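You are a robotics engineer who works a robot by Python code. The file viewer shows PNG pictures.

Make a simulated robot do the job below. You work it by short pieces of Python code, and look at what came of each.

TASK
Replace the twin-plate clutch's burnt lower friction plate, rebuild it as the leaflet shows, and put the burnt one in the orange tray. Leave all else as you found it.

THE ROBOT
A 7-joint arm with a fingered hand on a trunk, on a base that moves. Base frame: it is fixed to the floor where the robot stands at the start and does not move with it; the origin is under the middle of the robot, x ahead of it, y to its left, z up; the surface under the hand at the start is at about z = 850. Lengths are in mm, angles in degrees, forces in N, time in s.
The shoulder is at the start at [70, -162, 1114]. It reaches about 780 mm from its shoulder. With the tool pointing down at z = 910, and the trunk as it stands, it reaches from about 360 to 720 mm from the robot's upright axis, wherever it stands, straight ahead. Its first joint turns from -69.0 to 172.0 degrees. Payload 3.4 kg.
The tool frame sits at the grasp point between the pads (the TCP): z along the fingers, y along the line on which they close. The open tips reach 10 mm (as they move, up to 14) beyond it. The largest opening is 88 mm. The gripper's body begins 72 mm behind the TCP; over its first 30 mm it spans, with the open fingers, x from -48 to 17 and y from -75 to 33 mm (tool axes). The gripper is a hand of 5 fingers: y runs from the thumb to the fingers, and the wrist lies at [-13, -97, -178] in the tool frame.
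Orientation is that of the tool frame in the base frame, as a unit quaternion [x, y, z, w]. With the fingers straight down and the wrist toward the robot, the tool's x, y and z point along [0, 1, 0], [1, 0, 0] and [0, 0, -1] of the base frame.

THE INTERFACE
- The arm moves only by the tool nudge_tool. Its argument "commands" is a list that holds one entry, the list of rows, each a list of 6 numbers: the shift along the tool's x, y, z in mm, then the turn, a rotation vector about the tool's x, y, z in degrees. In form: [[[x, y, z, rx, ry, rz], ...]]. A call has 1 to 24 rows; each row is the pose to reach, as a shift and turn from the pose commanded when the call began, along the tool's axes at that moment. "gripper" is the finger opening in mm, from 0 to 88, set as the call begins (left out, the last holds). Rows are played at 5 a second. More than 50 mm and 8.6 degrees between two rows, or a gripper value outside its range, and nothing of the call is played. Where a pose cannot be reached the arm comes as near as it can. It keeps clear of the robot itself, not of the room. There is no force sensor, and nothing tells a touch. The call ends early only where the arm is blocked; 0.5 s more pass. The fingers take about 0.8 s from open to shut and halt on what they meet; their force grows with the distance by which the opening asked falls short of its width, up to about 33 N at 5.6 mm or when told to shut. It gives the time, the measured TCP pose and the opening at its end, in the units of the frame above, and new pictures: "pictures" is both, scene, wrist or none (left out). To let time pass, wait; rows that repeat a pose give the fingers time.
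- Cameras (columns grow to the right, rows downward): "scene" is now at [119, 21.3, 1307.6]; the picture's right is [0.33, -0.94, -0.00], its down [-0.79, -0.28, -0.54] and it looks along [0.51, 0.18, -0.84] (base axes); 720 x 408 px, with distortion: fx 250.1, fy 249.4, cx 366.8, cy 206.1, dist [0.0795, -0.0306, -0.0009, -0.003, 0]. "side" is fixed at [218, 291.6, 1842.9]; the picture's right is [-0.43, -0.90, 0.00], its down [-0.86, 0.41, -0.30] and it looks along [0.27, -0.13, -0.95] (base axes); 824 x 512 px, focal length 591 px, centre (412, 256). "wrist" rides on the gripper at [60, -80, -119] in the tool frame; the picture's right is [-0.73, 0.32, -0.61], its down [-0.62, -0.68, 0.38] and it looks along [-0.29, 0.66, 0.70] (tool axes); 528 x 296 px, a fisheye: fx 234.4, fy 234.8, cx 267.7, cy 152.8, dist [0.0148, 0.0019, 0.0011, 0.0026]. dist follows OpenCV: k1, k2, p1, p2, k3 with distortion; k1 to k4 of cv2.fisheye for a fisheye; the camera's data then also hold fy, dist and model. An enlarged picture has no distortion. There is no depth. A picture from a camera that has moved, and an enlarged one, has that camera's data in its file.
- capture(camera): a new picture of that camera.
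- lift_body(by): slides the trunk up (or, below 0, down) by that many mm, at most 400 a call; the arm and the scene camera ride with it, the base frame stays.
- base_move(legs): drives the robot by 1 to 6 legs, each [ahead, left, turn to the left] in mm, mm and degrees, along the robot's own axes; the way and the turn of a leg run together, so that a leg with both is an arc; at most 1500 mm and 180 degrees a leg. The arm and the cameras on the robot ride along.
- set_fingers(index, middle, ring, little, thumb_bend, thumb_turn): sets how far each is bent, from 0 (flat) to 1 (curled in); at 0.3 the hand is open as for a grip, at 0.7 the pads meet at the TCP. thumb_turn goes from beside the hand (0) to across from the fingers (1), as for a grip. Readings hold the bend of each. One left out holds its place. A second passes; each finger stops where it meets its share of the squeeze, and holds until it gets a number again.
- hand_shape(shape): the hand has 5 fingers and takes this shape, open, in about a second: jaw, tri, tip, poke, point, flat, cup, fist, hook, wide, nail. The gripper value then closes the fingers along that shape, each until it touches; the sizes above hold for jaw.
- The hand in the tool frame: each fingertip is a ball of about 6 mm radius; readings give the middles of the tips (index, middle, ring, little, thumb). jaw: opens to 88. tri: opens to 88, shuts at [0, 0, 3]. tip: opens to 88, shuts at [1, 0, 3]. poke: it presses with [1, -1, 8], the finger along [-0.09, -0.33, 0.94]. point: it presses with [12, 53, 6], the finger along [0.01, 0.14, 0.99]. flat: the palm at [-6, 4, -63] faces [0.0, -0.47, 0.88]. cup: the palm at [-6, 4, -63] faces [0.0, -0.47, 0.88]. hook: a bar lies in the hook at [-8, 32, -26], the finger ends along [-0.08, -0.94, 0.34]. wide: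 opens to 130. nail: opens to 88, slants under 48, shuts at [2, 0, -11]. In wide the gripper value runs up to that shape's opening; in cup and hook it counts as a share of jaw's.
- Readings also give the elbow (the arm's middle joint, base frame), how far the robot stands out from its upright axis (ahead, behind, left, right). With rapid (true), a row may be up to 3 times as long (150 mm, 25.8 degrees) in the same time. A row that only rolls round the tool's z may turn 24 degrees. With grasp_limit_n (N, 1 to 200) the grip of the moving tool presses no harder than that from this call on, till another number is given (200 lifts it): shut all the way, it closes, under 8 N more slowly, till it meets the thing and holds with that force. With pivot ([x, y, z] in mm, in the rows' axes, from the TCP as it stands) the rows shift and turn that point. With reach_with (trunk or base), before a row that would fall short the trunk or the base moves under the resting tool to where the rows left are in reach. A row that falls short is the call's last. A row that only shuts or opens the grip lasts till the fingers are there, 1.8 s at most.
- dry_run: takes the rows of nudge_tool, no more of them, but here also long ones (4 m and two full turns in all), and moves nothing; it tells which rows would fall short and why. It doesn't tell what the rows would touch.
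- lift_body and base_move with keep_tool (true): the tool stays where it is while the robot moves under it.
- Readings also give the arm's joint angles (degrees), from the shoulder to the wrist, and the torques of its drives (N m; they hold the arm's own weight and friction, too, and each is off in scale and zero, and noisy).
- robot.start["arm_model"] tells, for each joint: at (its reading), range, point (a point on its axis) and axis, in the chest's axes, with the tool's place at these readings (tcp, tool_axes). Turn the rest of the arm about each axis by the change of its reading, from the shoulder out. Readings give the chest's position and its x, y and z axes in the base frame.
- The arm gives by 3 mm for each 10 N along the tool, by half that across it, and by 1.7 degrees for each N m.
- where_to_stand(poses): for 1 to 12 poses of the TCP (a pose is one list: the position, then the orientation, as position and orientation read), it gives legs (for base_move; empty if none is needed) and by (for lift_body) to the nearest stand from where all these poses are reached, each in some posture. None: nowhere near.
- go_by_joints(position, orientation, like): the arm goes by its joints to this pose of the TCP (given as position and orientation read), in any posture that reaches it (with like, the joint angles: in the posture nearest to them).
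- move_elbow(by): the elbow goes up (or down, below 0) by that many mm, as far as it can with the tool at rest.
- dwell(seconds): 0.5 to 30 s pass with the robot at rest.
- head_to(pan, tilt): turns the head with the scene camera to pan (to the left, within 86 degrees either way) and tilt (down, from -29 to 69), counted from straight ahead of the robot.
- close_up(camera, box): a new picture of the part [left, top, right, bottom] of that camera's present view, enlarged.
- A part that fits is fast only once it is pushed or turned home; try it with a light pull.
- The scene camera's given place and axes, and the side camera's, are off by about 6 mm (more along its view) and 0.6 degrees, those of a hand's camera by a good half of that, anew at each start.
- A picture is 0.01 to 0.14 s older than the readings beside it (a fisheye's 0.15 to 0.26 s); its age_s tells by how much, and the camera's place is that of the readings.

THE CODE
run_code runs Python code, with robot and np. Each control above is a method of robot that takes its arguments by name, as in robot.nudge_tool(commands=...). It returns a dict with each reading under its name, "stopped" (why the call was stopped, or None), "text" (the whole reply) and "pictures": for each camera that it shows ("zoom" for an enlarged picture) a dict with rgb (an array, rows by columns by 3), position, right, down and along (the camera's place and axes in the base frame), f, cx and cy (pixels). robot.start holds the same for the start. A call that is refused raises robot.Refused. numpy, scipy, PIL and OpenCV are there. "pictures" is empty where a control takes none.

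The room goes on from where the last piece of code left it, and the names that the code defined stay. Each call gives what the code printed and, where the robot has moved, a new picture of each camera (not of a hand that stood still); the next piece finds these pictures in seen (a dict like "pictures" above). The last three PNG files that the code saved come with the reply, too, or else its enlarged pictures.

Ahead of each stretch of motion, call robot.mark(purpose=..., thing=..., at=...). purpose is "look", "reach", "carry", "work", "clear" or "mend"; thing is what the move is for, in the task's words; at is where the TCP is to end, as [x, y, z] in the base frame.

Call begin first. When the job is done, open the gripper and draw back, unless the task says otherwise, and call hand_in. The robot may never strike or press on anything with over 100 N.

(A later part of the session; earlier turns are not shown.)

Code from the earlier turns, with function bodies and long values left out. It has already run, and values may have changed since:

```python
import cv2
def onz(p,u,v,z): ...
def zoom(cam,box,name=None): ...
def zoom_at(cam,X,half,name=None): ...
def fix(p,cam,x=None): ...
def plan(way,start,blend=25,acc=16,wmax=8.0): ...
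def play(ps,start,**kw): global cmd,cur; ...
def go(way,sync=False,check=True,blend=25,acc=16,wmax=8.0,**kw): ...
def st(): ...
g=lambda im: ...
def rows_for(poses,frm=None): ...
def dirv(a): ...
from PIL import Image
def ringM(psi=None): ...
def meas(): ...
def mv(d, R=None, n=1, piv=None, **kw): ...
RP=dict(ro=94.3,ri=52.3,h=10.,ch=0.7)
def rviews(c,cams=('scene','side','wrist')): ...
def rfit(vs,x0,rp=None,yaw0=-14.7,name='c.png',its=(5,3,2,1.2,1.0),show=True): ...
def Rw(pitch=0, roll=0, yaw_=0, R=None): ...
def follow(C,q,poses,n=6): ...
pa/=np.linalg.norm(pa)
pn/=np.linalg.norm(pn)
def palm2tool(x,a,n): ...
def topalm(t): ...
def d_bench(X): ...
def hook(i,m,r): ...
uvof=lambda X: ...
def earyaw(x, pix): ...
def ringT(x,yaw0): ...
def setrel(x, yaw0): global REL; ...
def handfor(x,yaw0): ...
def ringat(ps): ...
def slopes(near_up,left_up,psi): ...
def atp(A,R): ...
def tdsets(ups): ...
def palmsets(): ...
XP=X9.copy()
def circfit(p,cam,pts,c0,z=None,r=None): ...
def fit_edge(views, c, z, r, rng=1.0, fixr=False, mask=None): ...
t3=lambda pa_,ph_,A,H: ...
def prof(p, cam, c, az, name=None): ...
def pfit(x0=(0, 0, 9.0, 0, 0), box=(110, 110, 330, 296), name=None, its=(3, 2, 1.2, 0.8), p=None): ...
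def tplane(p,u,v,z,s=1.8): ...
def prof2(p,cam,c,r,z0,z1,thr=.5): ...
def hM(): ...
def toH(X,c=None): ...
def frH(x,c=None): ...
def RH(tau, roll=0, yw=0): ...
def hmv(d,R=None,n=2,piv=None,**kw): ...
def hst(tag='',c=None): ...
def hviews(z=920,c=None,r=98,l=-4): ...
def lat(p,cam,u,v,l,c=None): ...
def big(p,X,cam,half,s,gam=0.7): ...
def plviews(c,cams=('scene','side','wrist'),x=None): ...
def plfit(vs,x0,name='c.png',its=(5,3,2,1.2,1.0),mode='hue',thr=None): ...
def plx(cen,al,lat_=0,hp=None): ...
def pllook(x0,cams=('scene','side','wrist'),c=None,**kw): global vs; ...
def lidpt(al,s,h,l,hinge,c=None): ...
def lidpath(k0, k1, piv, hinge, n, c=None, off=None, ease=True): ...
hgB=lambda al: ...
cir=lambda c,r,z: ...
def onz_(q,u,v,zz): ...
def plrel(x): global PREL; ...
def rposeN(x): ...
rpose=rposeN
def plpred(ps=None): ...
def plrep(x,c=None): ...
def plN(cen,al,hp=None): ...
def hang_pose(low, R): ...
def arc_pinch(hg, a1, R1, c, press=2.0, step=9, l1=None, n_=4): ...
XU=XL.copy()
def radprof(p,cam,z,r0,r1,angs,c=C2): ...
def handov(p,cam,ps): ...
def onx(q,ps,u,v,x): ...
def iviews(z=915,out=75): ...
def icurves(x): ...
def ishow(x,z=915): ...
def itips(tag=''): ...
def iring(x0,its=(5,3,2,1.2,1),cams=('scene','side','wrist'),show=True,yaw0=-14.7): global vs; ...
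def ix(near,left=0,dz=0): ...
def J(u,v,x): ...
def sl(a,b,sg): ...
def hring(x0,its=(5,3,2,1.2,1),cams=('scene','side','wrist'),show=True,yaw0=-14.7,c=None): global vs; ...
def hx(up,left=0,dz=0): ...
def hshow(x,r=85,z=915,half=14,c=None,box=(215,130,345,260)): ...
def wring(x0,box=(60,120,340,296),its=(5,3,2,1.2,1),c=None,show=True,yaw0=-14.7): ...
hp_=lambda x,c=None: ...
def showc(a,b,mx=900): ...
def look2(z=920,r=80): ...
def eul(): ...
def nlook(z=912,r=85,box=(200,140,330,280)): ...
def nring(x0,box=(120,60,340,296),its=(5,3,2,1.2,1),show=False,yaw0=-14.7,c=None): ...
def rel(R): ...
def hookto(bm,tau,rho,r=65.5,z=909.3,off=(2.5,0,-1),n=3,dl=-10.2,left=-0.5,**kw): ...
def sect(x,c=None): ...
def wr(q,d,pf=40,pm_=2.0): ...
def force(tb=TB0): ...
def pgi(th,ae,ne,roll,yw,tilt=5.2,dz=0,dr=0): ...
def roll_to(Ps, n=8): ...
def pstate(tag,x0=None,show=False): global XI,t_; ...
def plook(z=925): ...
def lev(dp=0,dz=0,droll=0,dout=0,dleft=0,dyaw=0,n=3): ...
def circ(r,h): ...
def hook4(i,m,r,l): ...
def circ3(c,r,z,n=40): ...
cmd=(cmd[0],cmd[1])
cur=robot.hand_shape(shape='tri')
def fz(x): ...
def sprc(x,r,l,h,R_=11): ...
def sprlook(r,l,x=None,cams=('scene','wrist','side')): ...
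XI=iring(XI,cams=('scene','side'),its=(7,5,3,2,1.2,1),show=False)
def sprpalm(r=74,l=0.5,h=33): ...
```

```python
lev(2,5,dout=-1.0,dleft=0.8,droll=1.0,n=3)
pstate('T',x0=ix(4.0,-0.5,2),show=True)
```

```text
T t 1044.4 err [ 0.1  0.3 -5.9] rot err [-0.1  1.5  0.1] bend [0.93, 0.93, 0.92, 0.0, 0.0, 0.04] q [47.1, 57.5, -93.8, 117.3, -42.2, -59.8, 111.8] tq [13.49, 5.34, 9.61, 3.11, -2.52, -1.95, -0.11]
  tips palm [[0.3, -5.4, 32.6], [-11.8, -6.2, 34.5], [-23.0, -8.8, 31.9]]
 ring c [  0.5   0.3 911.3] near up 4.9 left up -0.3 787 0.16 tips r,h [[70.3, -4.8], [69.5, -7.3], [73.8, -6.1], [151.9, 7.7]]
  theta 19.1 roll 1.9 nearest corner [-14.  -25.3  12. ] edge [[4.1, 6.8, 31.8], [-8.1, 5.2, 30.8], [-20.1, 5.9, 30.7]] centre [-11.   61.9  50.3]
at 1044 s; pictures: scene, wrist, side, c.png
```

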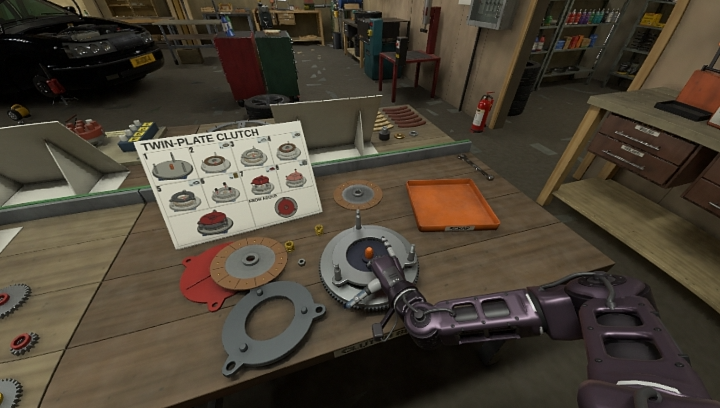

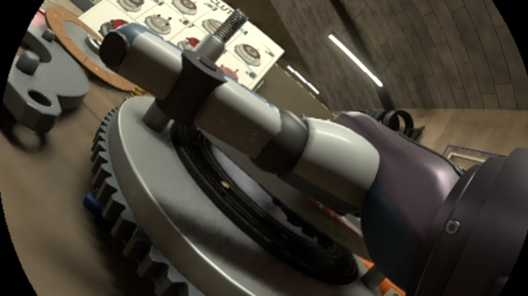

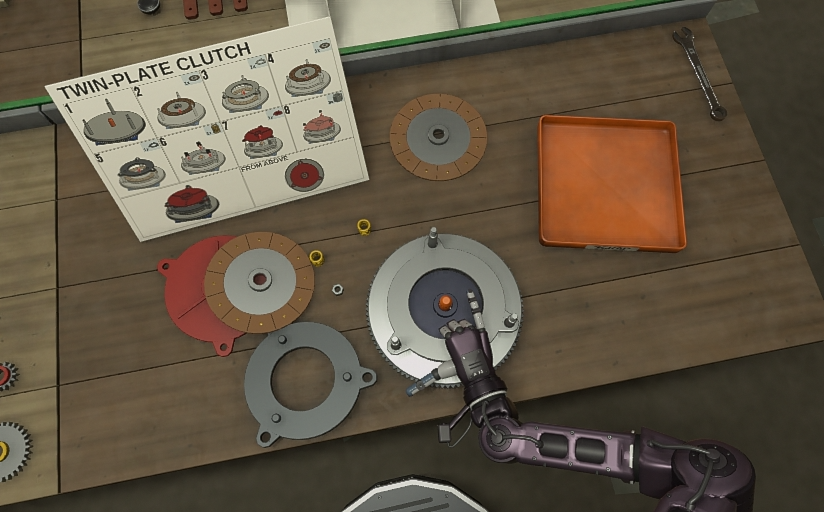

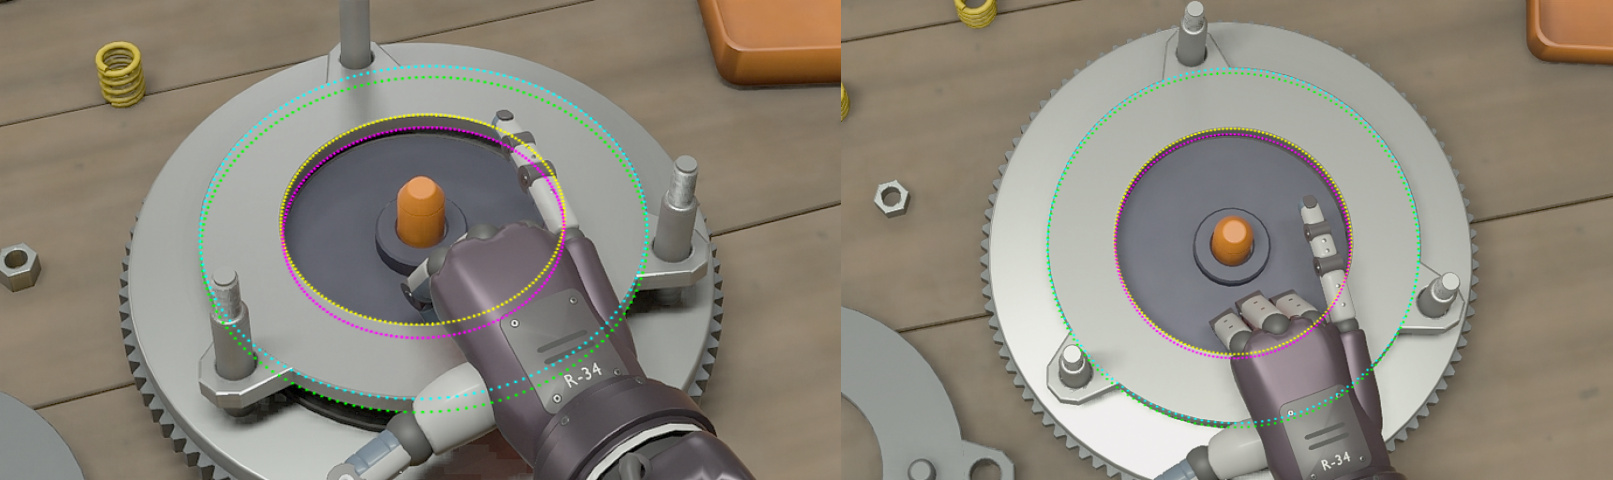

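```python
lev(4,5,dout=0,dleft=0,droll=0.0,n=3)
pstate('U',x0=ix(3.0,-0.3,7),show=True)
```

```text
U t 1045.6 err [-0.6  0.7 -4.3] rot err [-0.2  0.8  0.2] bend [0.93, 0.93, 0.92, 0.0, 0.0, 0.04] q [47.1, 57.1, -95.2, 116.4, -48.2, -61.9, 115.4] tq [14.36, 4.99, 9.88, 3.06, -2.53, -2.17, -0.12]
  tips palm [[-0.3, -6.5, 32.7], [-12.4, -6.4, 33.2], [-23.0, -8.8, 31.9]]
 ring c [  0.3  -0.1 920.3] near up 1.6 left up 0.1 782 0.15 tips r,h [[70.5, -5.1], [69.3, -5.8], [72.8, -5.7], [152.0, 6.4]]
  theta 20.4 roll 1.6 nearest corner [-12.2 -25.8  11.6] edge [[4.1, 6.2, 32.2], [-8.0, 4.4, 31.1], [-20.0, 4.9, 31.0]] centre [-11.8  60.5  52. ]
at 1046 s; pictures: scene, wrist, side, c.png
```

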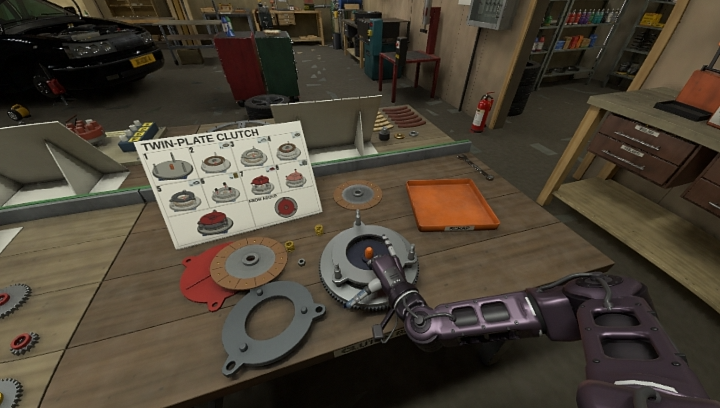

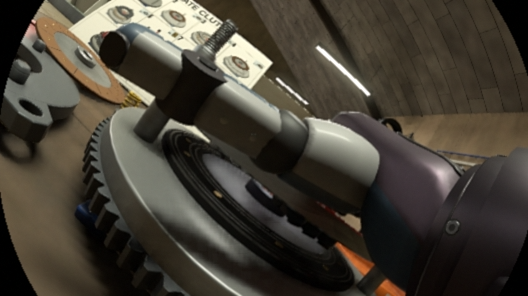

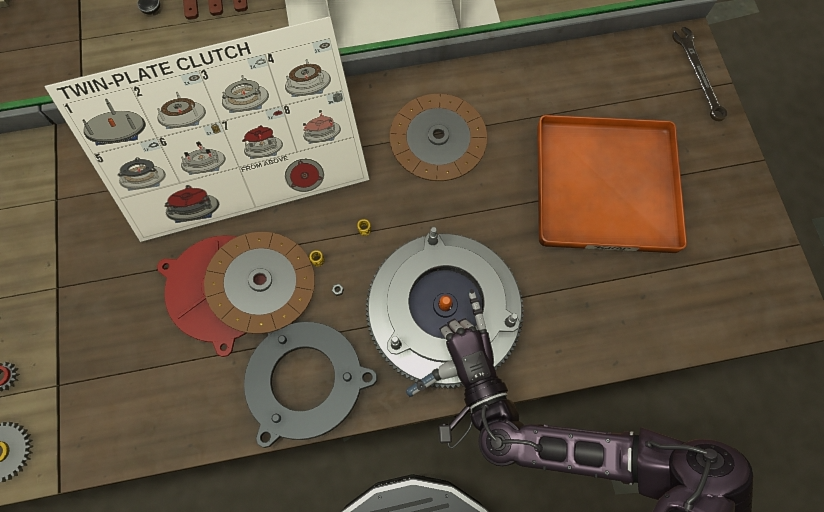

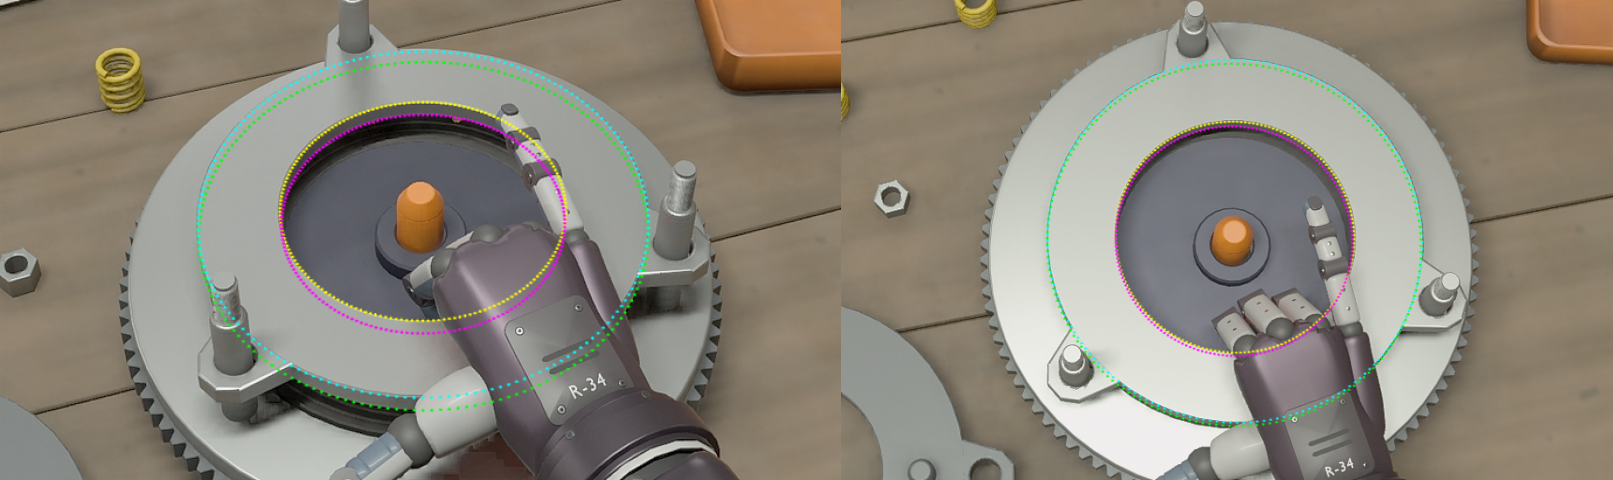

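```python
lev(1,24,dout=-0.3,dleft=0.5,n=8)
pstate('V',x0=ix(1.0,0,40),show=True)
```

```text
V t 1047.3 err [-0.8 -0.2 -3.2] rot err [0.1 0.8 0.3] bend [0.94, 0.93, 0.92, 0.0, 0.0, 0.04] q [48.5, 58.8, -93.8, 120.3, -46.1, -62.1, 112.4] tq [14.03, 4.9, 10.08, 3.82, -2.68, -1.82, 0.02]
  tips palm [[0.3, -6.1, 31.7], [-12.4, -6.4, 33.2], [-23.0, -8.8, 31.9]]
 ring c [  0.2  -0.2 945.6] near up 1.0 left up -0.4 808 0.15 tips r,h [[70.0, -3.6], [68.7, -5.5], [72.3, -5.4], [151.5, 6.6]]
  theta 20.9 roll 1.7 nearest corner [-15.6 -26.2  11.5] edge [[4.1, 5.5, 32.4], [-8.0, 3.8, 31.4], [-20.0, 4.3, 31.2]] centre [-11.7  59.8  52.6]
at 1047 s; pictures: scene, wrist, side, c.png
```

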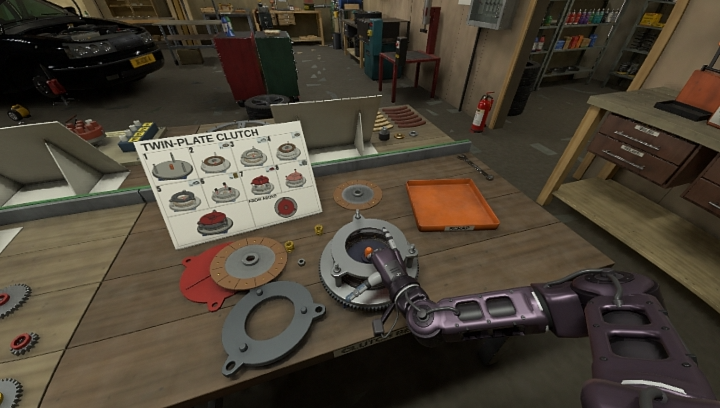

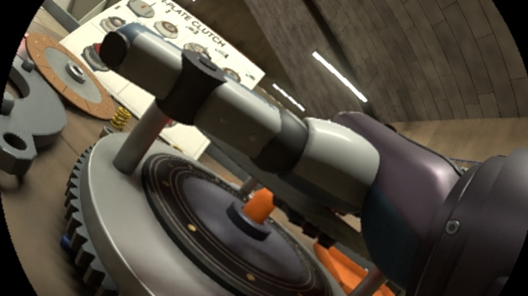

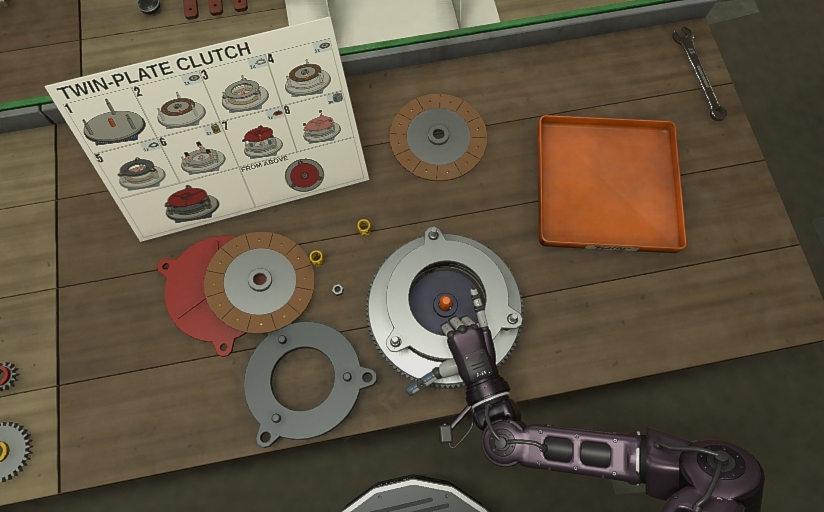

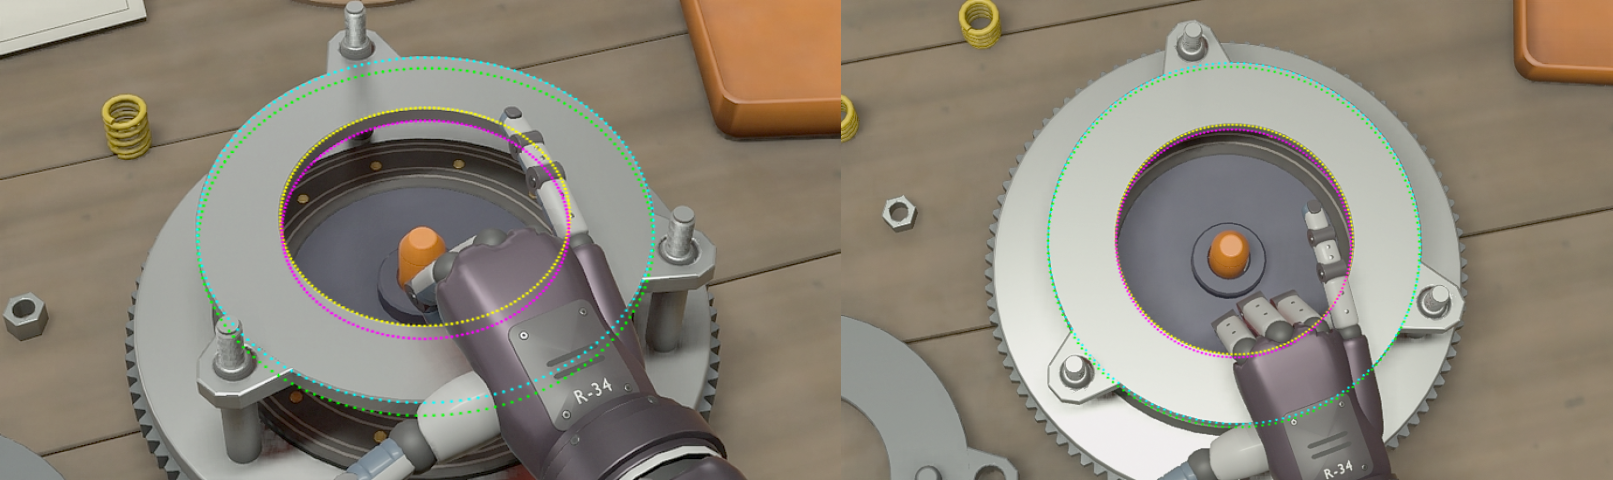

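```python
print(RP,XP,XU)
a_=zoom_at('side',[450,410,870],125,'a.png');b_=zoom_at('scene',[470,410,870],48);Image.fromarray(cv2.resize(g(b_['rgb']),None,fx=2,fy=2,interpolation=cv2.INTER_CUBIC)).save('b.png')
```

```text
{'ro': 94.3, 'ri': 60.0, 'h': 8.0, 'ch': 0.7} [389.96 408.34 865.45  -5.05   1.05] [ 573.87  411.94  868.79   17.81 -268.04 1673.32]
at 1047 s; pictures: a.png, b.png
```

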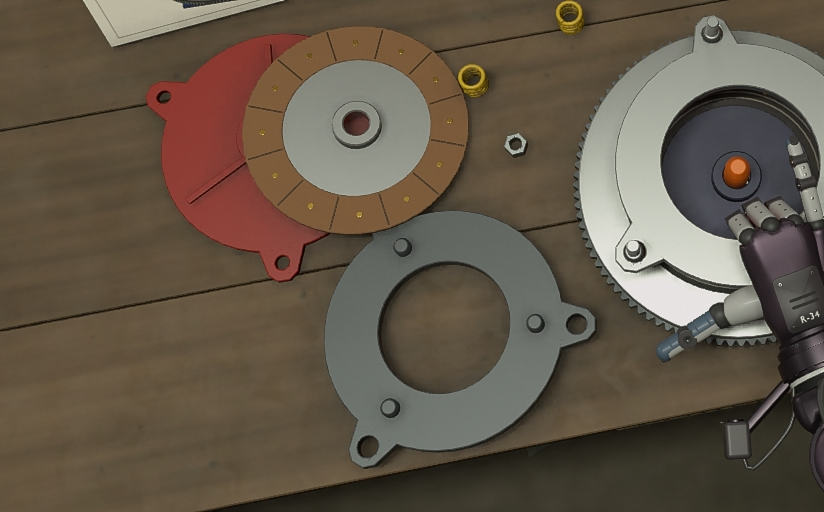

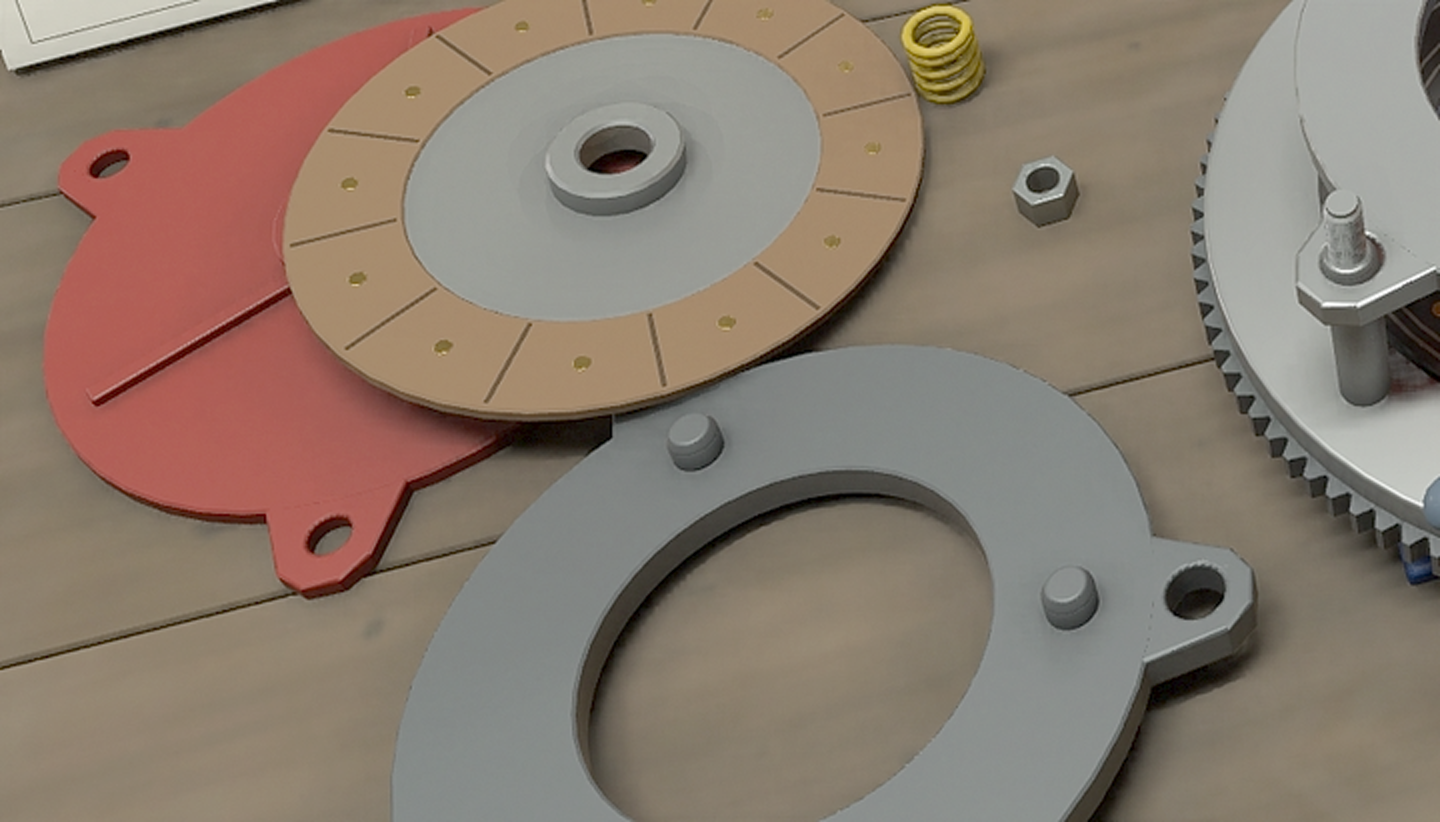

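```python
from scipy.optimize import linprog
q_=fix(a_,'side');XPt=np.array([389.0,409.0,861.3,-5.3,1.0]);cP,RPm=rpose(XPt)
pegs=[]
for u,v in((402,246),(535,322),(390,407)):
    z=880
    for it in range(3):
        X=onz(q_,u,v,z);z=cP[2]+(20-(X[:2]-cP[:2])@RPm[:2,2])/RPm[2,2]
    pegs.append(X)
pegs=np.array(pegs);print(pegs.round(1),pegs.mean(0).round(1))
cU=np.array([573.9,411.9,865.0]);nU=np.array([17.8,-268,1673.]);nU/=np.linalg.norm(nU)
def supports():
    S=[];a=np.linspace(0,2*np.pi,24,endpoint=False)
    for k,p_ in enumerate(pegs):
        for t in a:
            d=4.5*np.array([np.cos(t),np.sin(t)]);S.append((*(p_[:2]+d),p_[2]-d@RPm[:2,2],k))
    for t in np.linspace(0,2*np.pi,240):
        for r in(53,70,85,94): S.append((*(cP+RPm@[r*np.cos(t),r*np.sin(t),10]),3))
        for r in(91,87,83,78,72,66,60,50):
            d=r*np.array([np.cos(t),np.sin(t)]);S.append((*(cU[:2]+d),cU[2]+4.8-d@nU[:2]/nU[2],4))
    return np.array(S)
SUP=supports()
def rest(c,yaw0):
    d=SUP[:,:2]-c;r=np.hypot(*d.T);m=(r>60)&(r<95)
    for k in range(3):
        e=dirv(yaw0+120*k)[:2];al=d@e;la=np.abs(d@[-e[1],e[0]]);m|=(al>90)&(al<119)&(la<14)
    A=-np.c_[np.ones(m.sum()),d[m]];s=linprog([1,0,0],A_ub=A,b_ub=-SUP[m,2],bounds=[(None,None)]*3)
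    if s.x is None: return None
    w=-s.ineqlin.marginals;o=[(int(SUP[m][j,3]),d[m][j].round(0).tolist(),round(w[j]*12.4,1)) for j in np.where(w>1e-3)[0]]
    return s.x[0].round(1),np.degrees(np.arctan(s.x[1:])).round(1),o
for s,dr in((14,-8),(22,-8),(26,-8),(26,6),(30,0),(26,-20),(30,-20)):
    c=pegs.mean(0)[:2]+s*dirv(dr)[:2];print(s,dr,c.round(1),rest(c,-20))
```

```text
[[464.4 414.2 874.5]
 [361.4 341.5 882.8]
 [350.2 467.2 886. ]] [392.  407.6 881.1]
14 -8 [405.9 405.7] (np.float64(881.2), array([-3.8,  1.1]), [(1, [-49.0, -64.0], np.float64(5.3)), (2, [-60.0, 61.0], np.float64(2.3)), (4, [84.0, 42.0], np.float64(4.7))])
22 -8 [413.8 404.6] (np.float64(881.1), array([-3.4,  1.2]), [(1, [-57.0, -63.0], np.float64(5.6)), (2, [-68.0, 63.0], np.float64(1.5)), (4, [80.0, 50.0], np.float64(5.3))])
26 -8 [417.7 404. ] (np.float64(881.0), array([-3.2,  1.2]), [(1, [-61.0, -63.0], np.float64(5.7)), (2, [-72.0, 62.0], np.float64(1.1)), (4, [77.0, 53.0], np.float64(5.6))])
26 6 [417.9 410.3] (np.float64(881.5), array([-3. ,  1.2]), [(1, [-61.0, -69.0], np.float64(5.3)), (2, [-72.0, 57.0], np.float64(1.6)), (4, [79.0, 50.0], np.float64(5.5))])
30 0 [422.  407.6] (np.float64(881.4), array([-2.8,  1.2]), [(1, [-65.0, -66.0], np.float64(5.6)), (2, [-76.0, 57.0], np.float64(1.0)), (4, [76.0, 55.0], np.float64(5.8))])
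26 -20 [416.4 398.7] (np.float64(880.7), array([-3.5,  1.1]), [(1, [-60.0, -57.0], np.float64(6.1)), (2, [-68.0, 65.0], np.float64(0.8)), (4, [76.0, 54.0], np.float64(5.5))])
30 -20 [420.2 397.4] (np.float64(880.6), array([-3.3,  1.1]), [(1, [-63.0, -56.0], np.float64(6.3)), (2, [-69.0, 65.0], np.float64(0.3)), (4, [73.0, 57.0], np.float64(5.8))])
at 1047 s; pictures: none, as the robot has not moved
```

```python
lev(0.5,20,n=6)
pstate('W',x0=ix(1.0,-0.3,64),show=False)
setrel(XI,-14.7)
CPK=np.array([420.0,409.6])
wA=handfor(np.r_[XI[:2],1003,XI[3:5]],-14.7)
wB=handfor(np.r_[CPK-[5,25],1003,-1.5,0.5],-6.5)
wC=handfor(np.r_[CPK,930,-2.0,0.8],-4.7)
wD=handfor(np.r_[CPK,897,-2.5,1.2],-4.7)
wE=handfor(np.r_[CPK,880,-3,1.2],-4.7)
Cn=(np.array(cur['chest position']),np.array(cur['chest axes']).T);qq=np.array(cur['joint angles'],float)
for o in follow(Cn,qq,[cmd,wA,wB,wC,wD,wE]): print(o)
print(robot.dry_run(commands=[rows_for([wA,wB,wC,wD,wE],cmd)])['text'])
print([w[0].round(0) for w in (wA,wB,wC,wD,wE)])
```

```text
W t 1049.5 err [ 1.4 -0.5  2. ] rot err [0.1 0.1 0. ] bend [0.94, 0.93, 0.92, 0.0, 0.0, 0.04] q [49.7, 60.6, -92.3, 124.3, -43.9, -63.1, 109.5] tq [12.5, 3.97, 9.64, 4.19, -2.84, -1.37, 0.0]
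  tips palm [[0.3, -6.1, 31.7], [-12.4, -6.4, 33.2], [-23.0, -8.8, 31.9]]
 ring c [  1.8  -1.3 971.2] near up 0.0 left up 0.0 807 0.16 tips r,h [[70.9, -3.4], [69.5, -5.2], [73.0, -5.1], [152.7, 6.0]]
  theta 21.0 roll 1.2 nearest corner [-11.4 -25.6  12.1] edge [[4.1, 6.4, 32.9], [-8.0, 4.4, 31.9], [-20.0, 4.8, 31.8]] centre [-12.4  60.3  53.3]
(15, array([ 24.,  58., -55., 129., -35., -53.,  90.]), array([ -27.,   -5., 1051.]))
(13, array([ 14.,  11., -52., 123., -37., -58.,  48.]), array([ 26., 204., 917.]))
(23, array([  9.,   8., -53., 110., -49., -45.,  60.]), array([  2., 222., 909.]))
(32, array([ 10.,  10., -56., 104., -55., -43.,  70.]), array([  3., 213., 910.]))
(33, array([ 10.,  10., -57., 101., -58., -43.,  74.]), array([  4., 212., 910.]))
every row is in reach
fingertips at the last pose, as now bent (base frame): [[350.0, 416.0, 879.0], [351.0, 405.0, 877.0], [349.0, 393.0, 876.0], [413.0, 374.0, 930.0], [300.0, 503.0, 893.0]]
[array([365., 165., 985.]), array([385., 397., 986.]), array([389., 421., 913.]), array([389., 421., 881.]), array([389., 421., 864.])]
at 1050 s; pictures: scene, wrist, side, 4545_zoom.png, 4547_zoom.png
```

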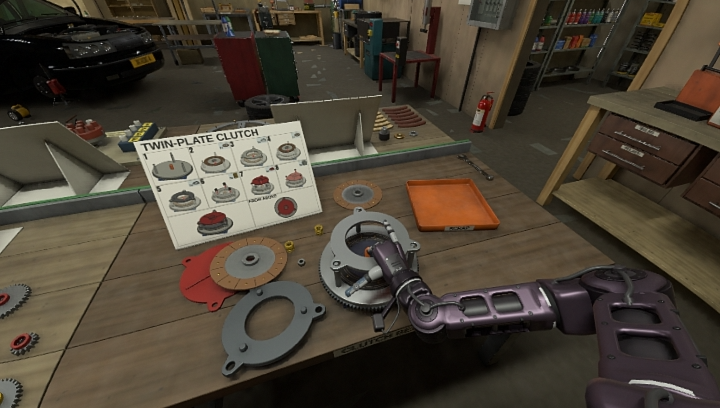

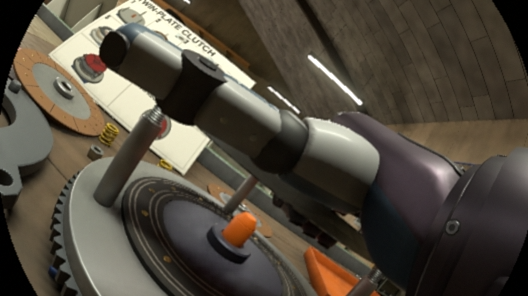

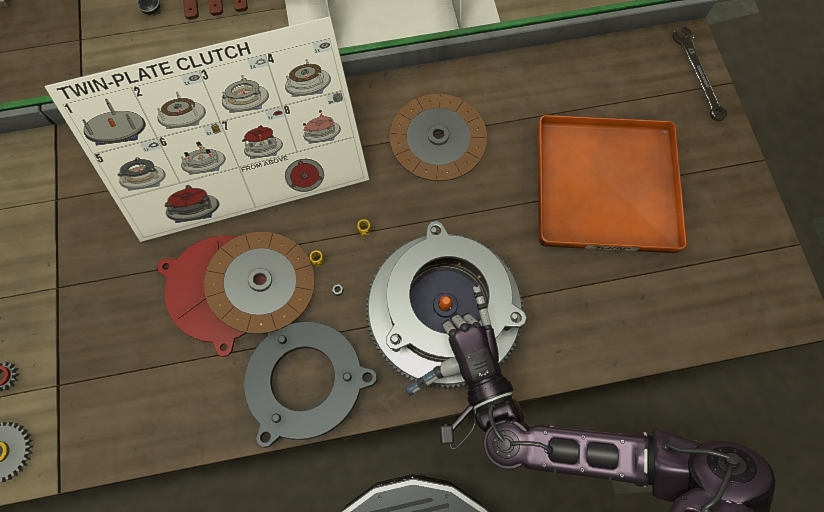

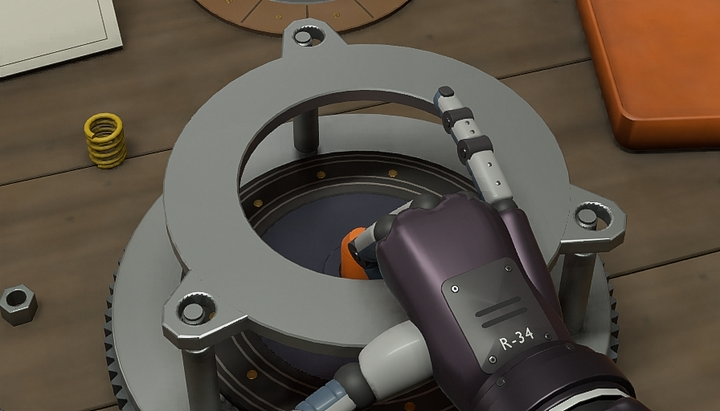

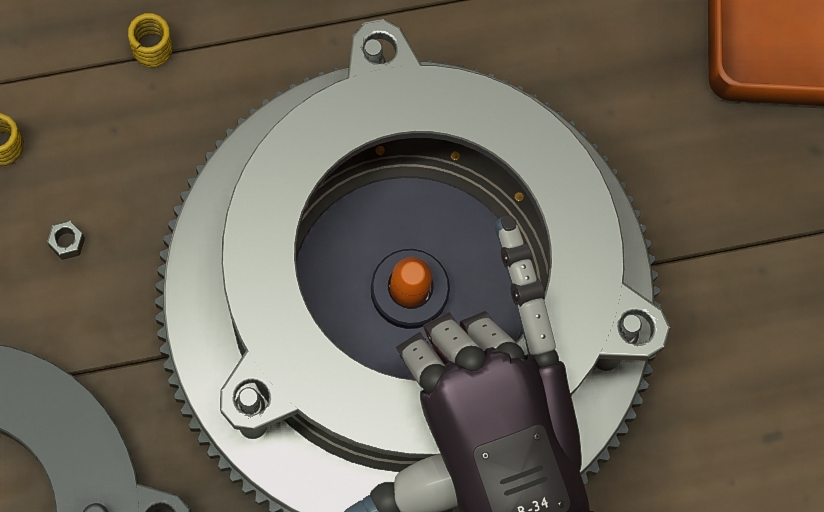

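```python
ON_STUDS=(cmd[0].copy(),cmd[1].copy(),XI.copy())
robot.mark(purpose='carry',thing='intermediate ring',at=wE[0].round(0).tolist())
wC=handfor(np.r_[CPK,915,-2.3,1.0],-4.7)
ps=plan([(wA[0]+[0,0,2],wA[1],8,8),(wB[0],wB[1],22,30),(wC[0],wC[1],16)],cmd,acc=3.5)
print(len(ps));ok=play(ps,cmd);st()
PSI=2.0
x0,y0=ringat(cmd);vs=rviews(x0[:3],('scene','side'));XI,n_,e_=rfit(vs,x0,yaw0=y0,its=(9,6,3,2,1.2,1));print(x0.round(1),XI.round(1),n_,e_,cur['bend'])
pm,Rm=meas();cc,R=rpose(XI);n=R[:,2]@Rm;print('theta %.1f roll %.1f'%(np.degrees(np.arctan2(n@pa,-(n@pn))),np.degrees(np.arcsin(n[0]))),topalm((cc-pm)@Rm))
```

```text
23
t 1054.6 tcp [388.47 420.64 899.96] yaw 1.6 tilt [41.64  4.67] err [-0.9  -0.28  1.46] (end [-1.57  0.18  0.51] ) gap 85.1 q [24.5, 16.7, -73.0, 106.9, -49.9, -59.2, 79.9] tq [12.2, -5.36, 6.18, 7.97, -2.71, 0.66, -0.03]
[420.  409.6 915.   -2.3   1. ] [420.  408.2 913.7  -2.9   2.1] 786 0.21371027903313744 [0.94, 0.93, 0.92, 0.0, 0.0, 0.04]
theta 21.6 roll 0.1 [-14.3  60.2  53.4]
at 1055 s; pictures: scene, wrist, side, c.png
```

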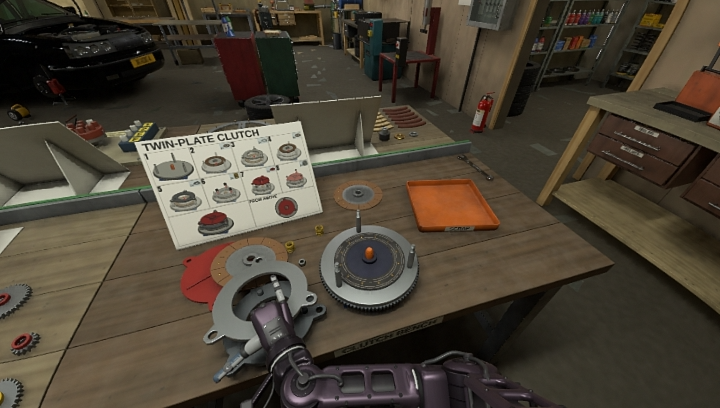

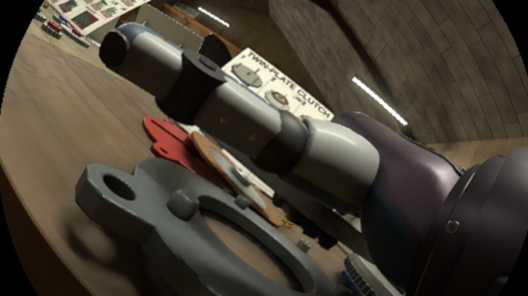

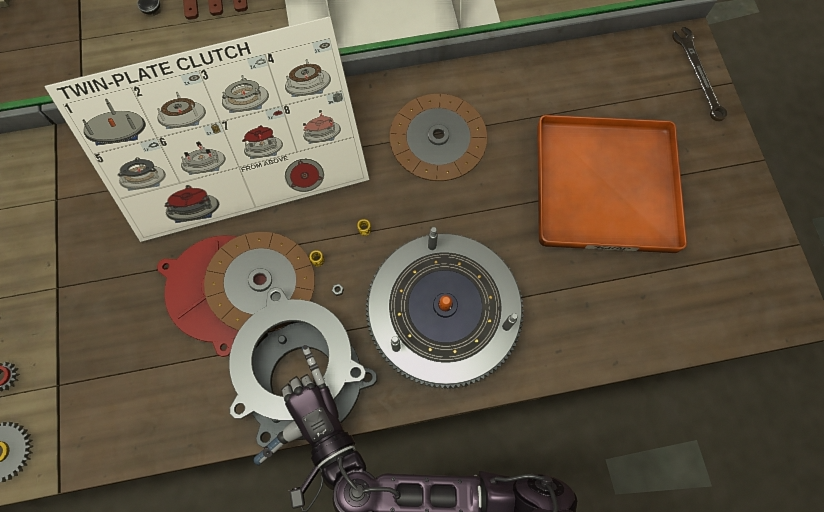

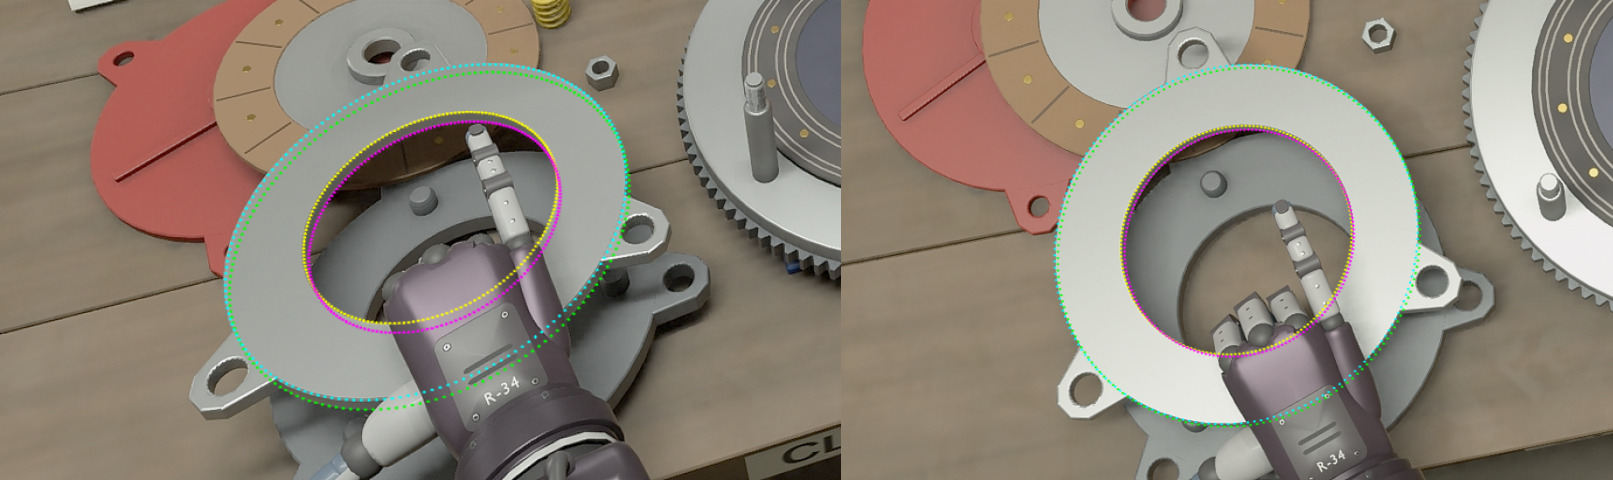

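```python
ok=go([(cmd[0]+[0,1.4,-22],Rw(roll=-0.7),9,3),(cmd[0]+[0,1.4,-32],Rw(roll=-0.7),3)],acc=3.5)
def rstate(tag,x0,yaw0,its=(7,5,3,2,1.2,1),show=True):
    global XI,vs
    vs=rviews(np.array(x0)[:3],('scene','side'));XI,n_,e_=rfit(vs,x0,yaw0=yaw0,its=its,show=show)
    pm,Rm=meas();cc,R=rpose(XI);n=R[:,2]@Rm;tq=(pm+np.array(cur['fingertips'])@Rm.T-cc)@R
    print(tag,cur['time'],XI.round(1),n_,round(e_,2),'theta %.1f roll %.1f'%(np.degrees(np.arctan2(n@pa,-(n@pn))),np.degrees(np.arcsin(n[0]))),'centre',topalm((cc-pm)@Rm),'err',((pm-cmd[0])@ringM()).round(1),'bend',cur['bend'],'tq',cur['joint torques'])
    print('   tips r,h',[[round(float(np.hypot(*t[:2])),1),round(float(t[2]),1)] for t in tq[[0,1,2,4]]])
rstate('down',np.r_[420,409.6,884,-2.9,1.3],-4.7)
w=zoom('wrist',[130,130,400,296]);Image.fromarray(cv2.resize(g(w['rgb']),None,fx=2,fy=2,interpolation=cv2.INTER_CUBIC)).save('b.png')
```

```text
t 1056.3 tcp [387.2  421.34 871.97] yaw 2.3 tilt [41.33  4.26] err [-2.17 -0.98  5.48] (end [-3.17 -0.32  5.01] ) gap 85.1 q [22.7, 16.0, -73.3, 101.6, -53.9, -56.4, 83.9] tq [7.12, -1.99, 2.4, 4.11, -0.98, 0.21, -0.15]
down 1056.3 [419.  408.5 886.4  -3.    1.7] 809 0.18 theta 21.2 roll -0.2 centre [-15.   60.6  53. ] err [ 2.7 -0.6  5.2] bend [0.94, 0.93, 0.92, 0.0, 0.0, 0.04] tq [7.12, -1.99, 2.4, 4.11, -0.98, 0.21, -0.15]
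   tips r,h [[71.5, -4.4], [69.6, -5.9], [72.7, -5.5], [154.6, 2.7]]
at 1056 s; pictures: scene, wrist, side, c.png, b.png
```

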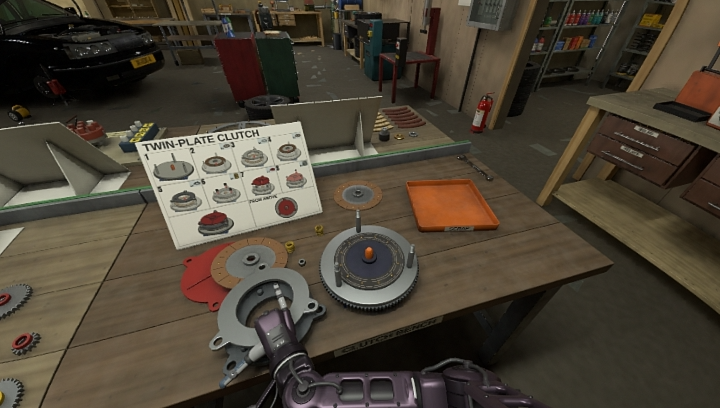

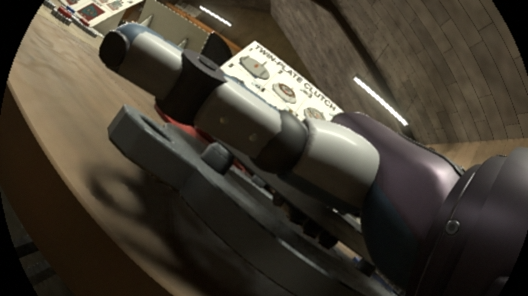

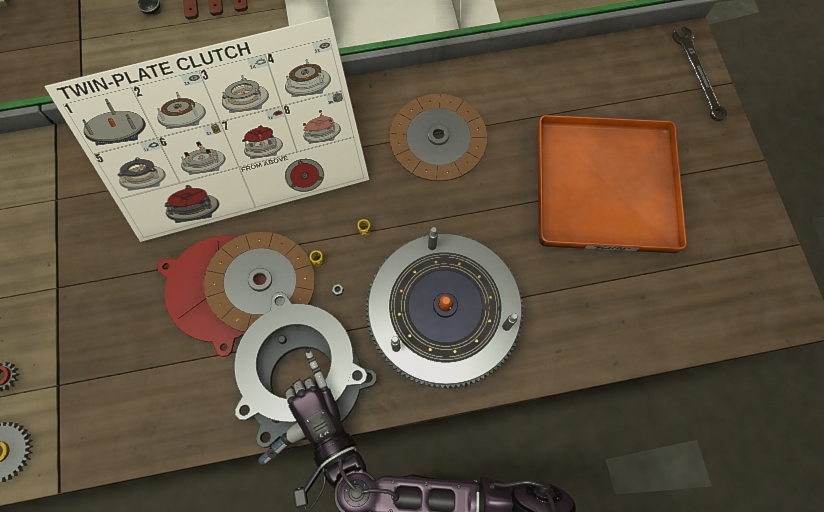

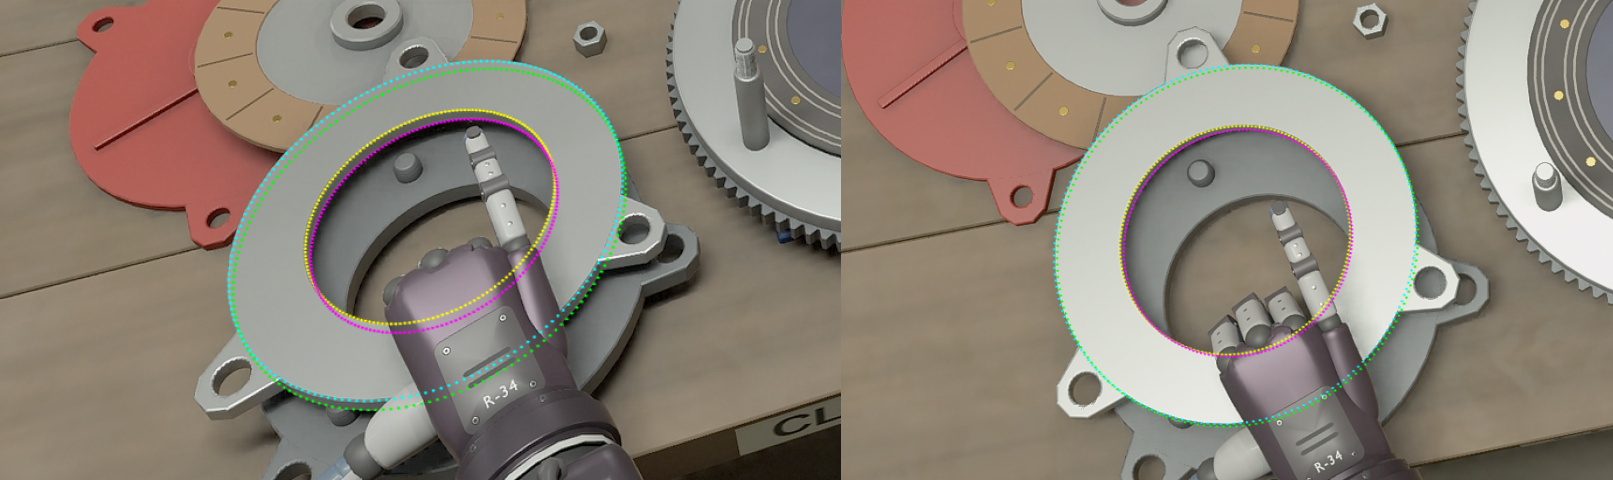

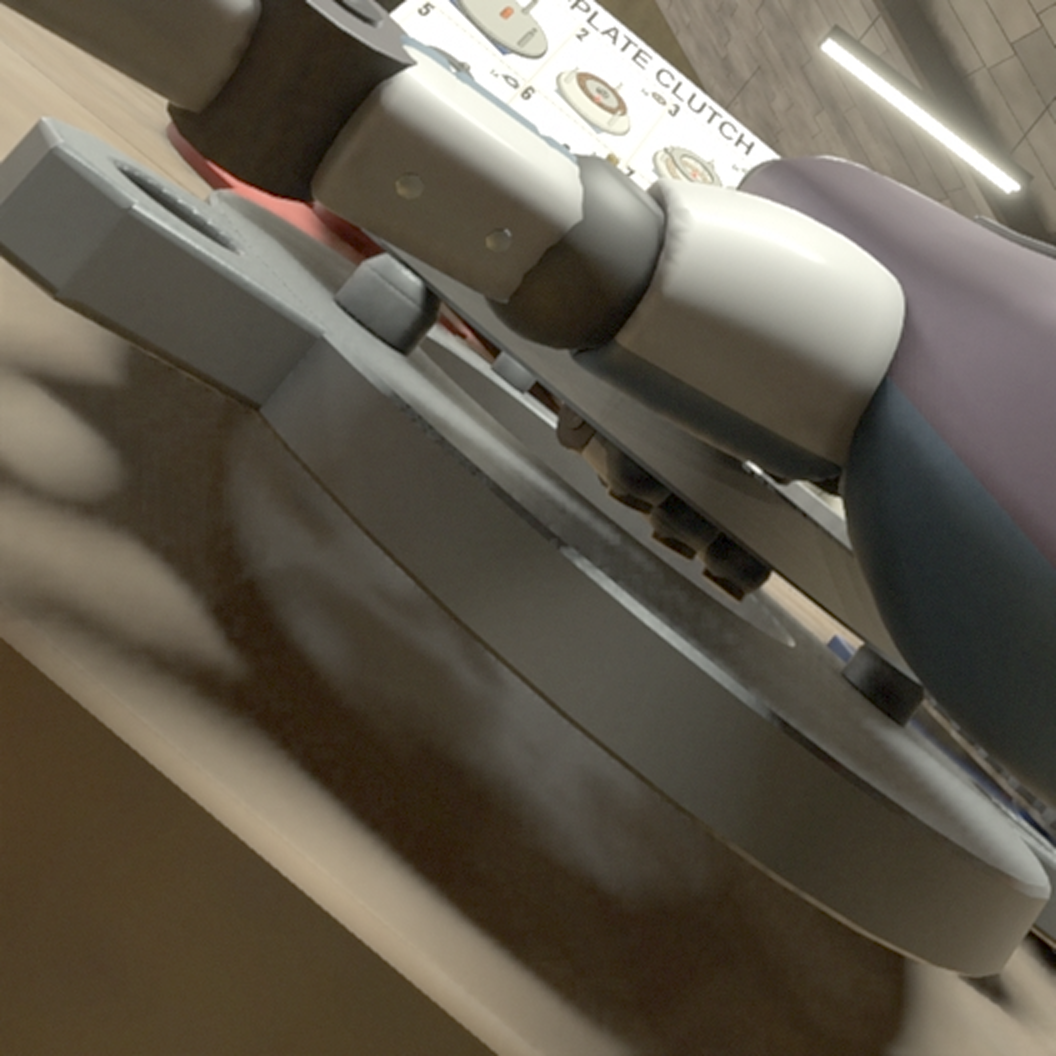

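```python
PARKED=(meas()[0].copy(),meas()[1].copy(),XI.copy())
robot.mark(purpose='clear',thing='intermediate ring',at=(cmd[0]+[0,0,90]).round(0).tolist())
mv([2.2,-0.5,2.8],n=2)
hook(.80,.80,.79)
mv([0,0,9],n=2)
print(cur['bend'],[topalm(t).tolist() for t in cur['fingertips'][:3]])
rstate('open',XI,-4.7,show=False)
```

```text
1058.6 bend [0.81, 0.8, 0.79, 0.01, 0.0, 0.04] tips [[4.1, -10.4, -13.2], [-7.9, -8.4, -14.0], [-21.3, -8.8, -15.0], [89.9, -39.2, -75.8]] None
[0.8, 0.8, 0.79, 0.01, 0.0, 0.04] [[4.2, 11.2, 52.3], [-7.9, 12.1, 49.1], [-21.1, 11.7, 48.9]]
open 1060.1 [417.4 407.7 883.9  -5.    1.6] 799 0.19 theta 23.8 roll -0.3 centre [-14.4  57.9  61.3] err [ 2.2 -1.7 -0.7] bend [0.8, 0.8, 0.79, 0.01, 0.0, 0.04] tq [6.95, -2.93, 2.95, 3.22, -0.54, 0.05, -0.01]
   tips r,h [[49.9, -10.7], [47.2, -7.3], [47.7, -7.3], [154.9, 6.1]]
at 1060 s; pictures: scene, wrist, side, 4575_zoom.png, 4577_zoom.png
```

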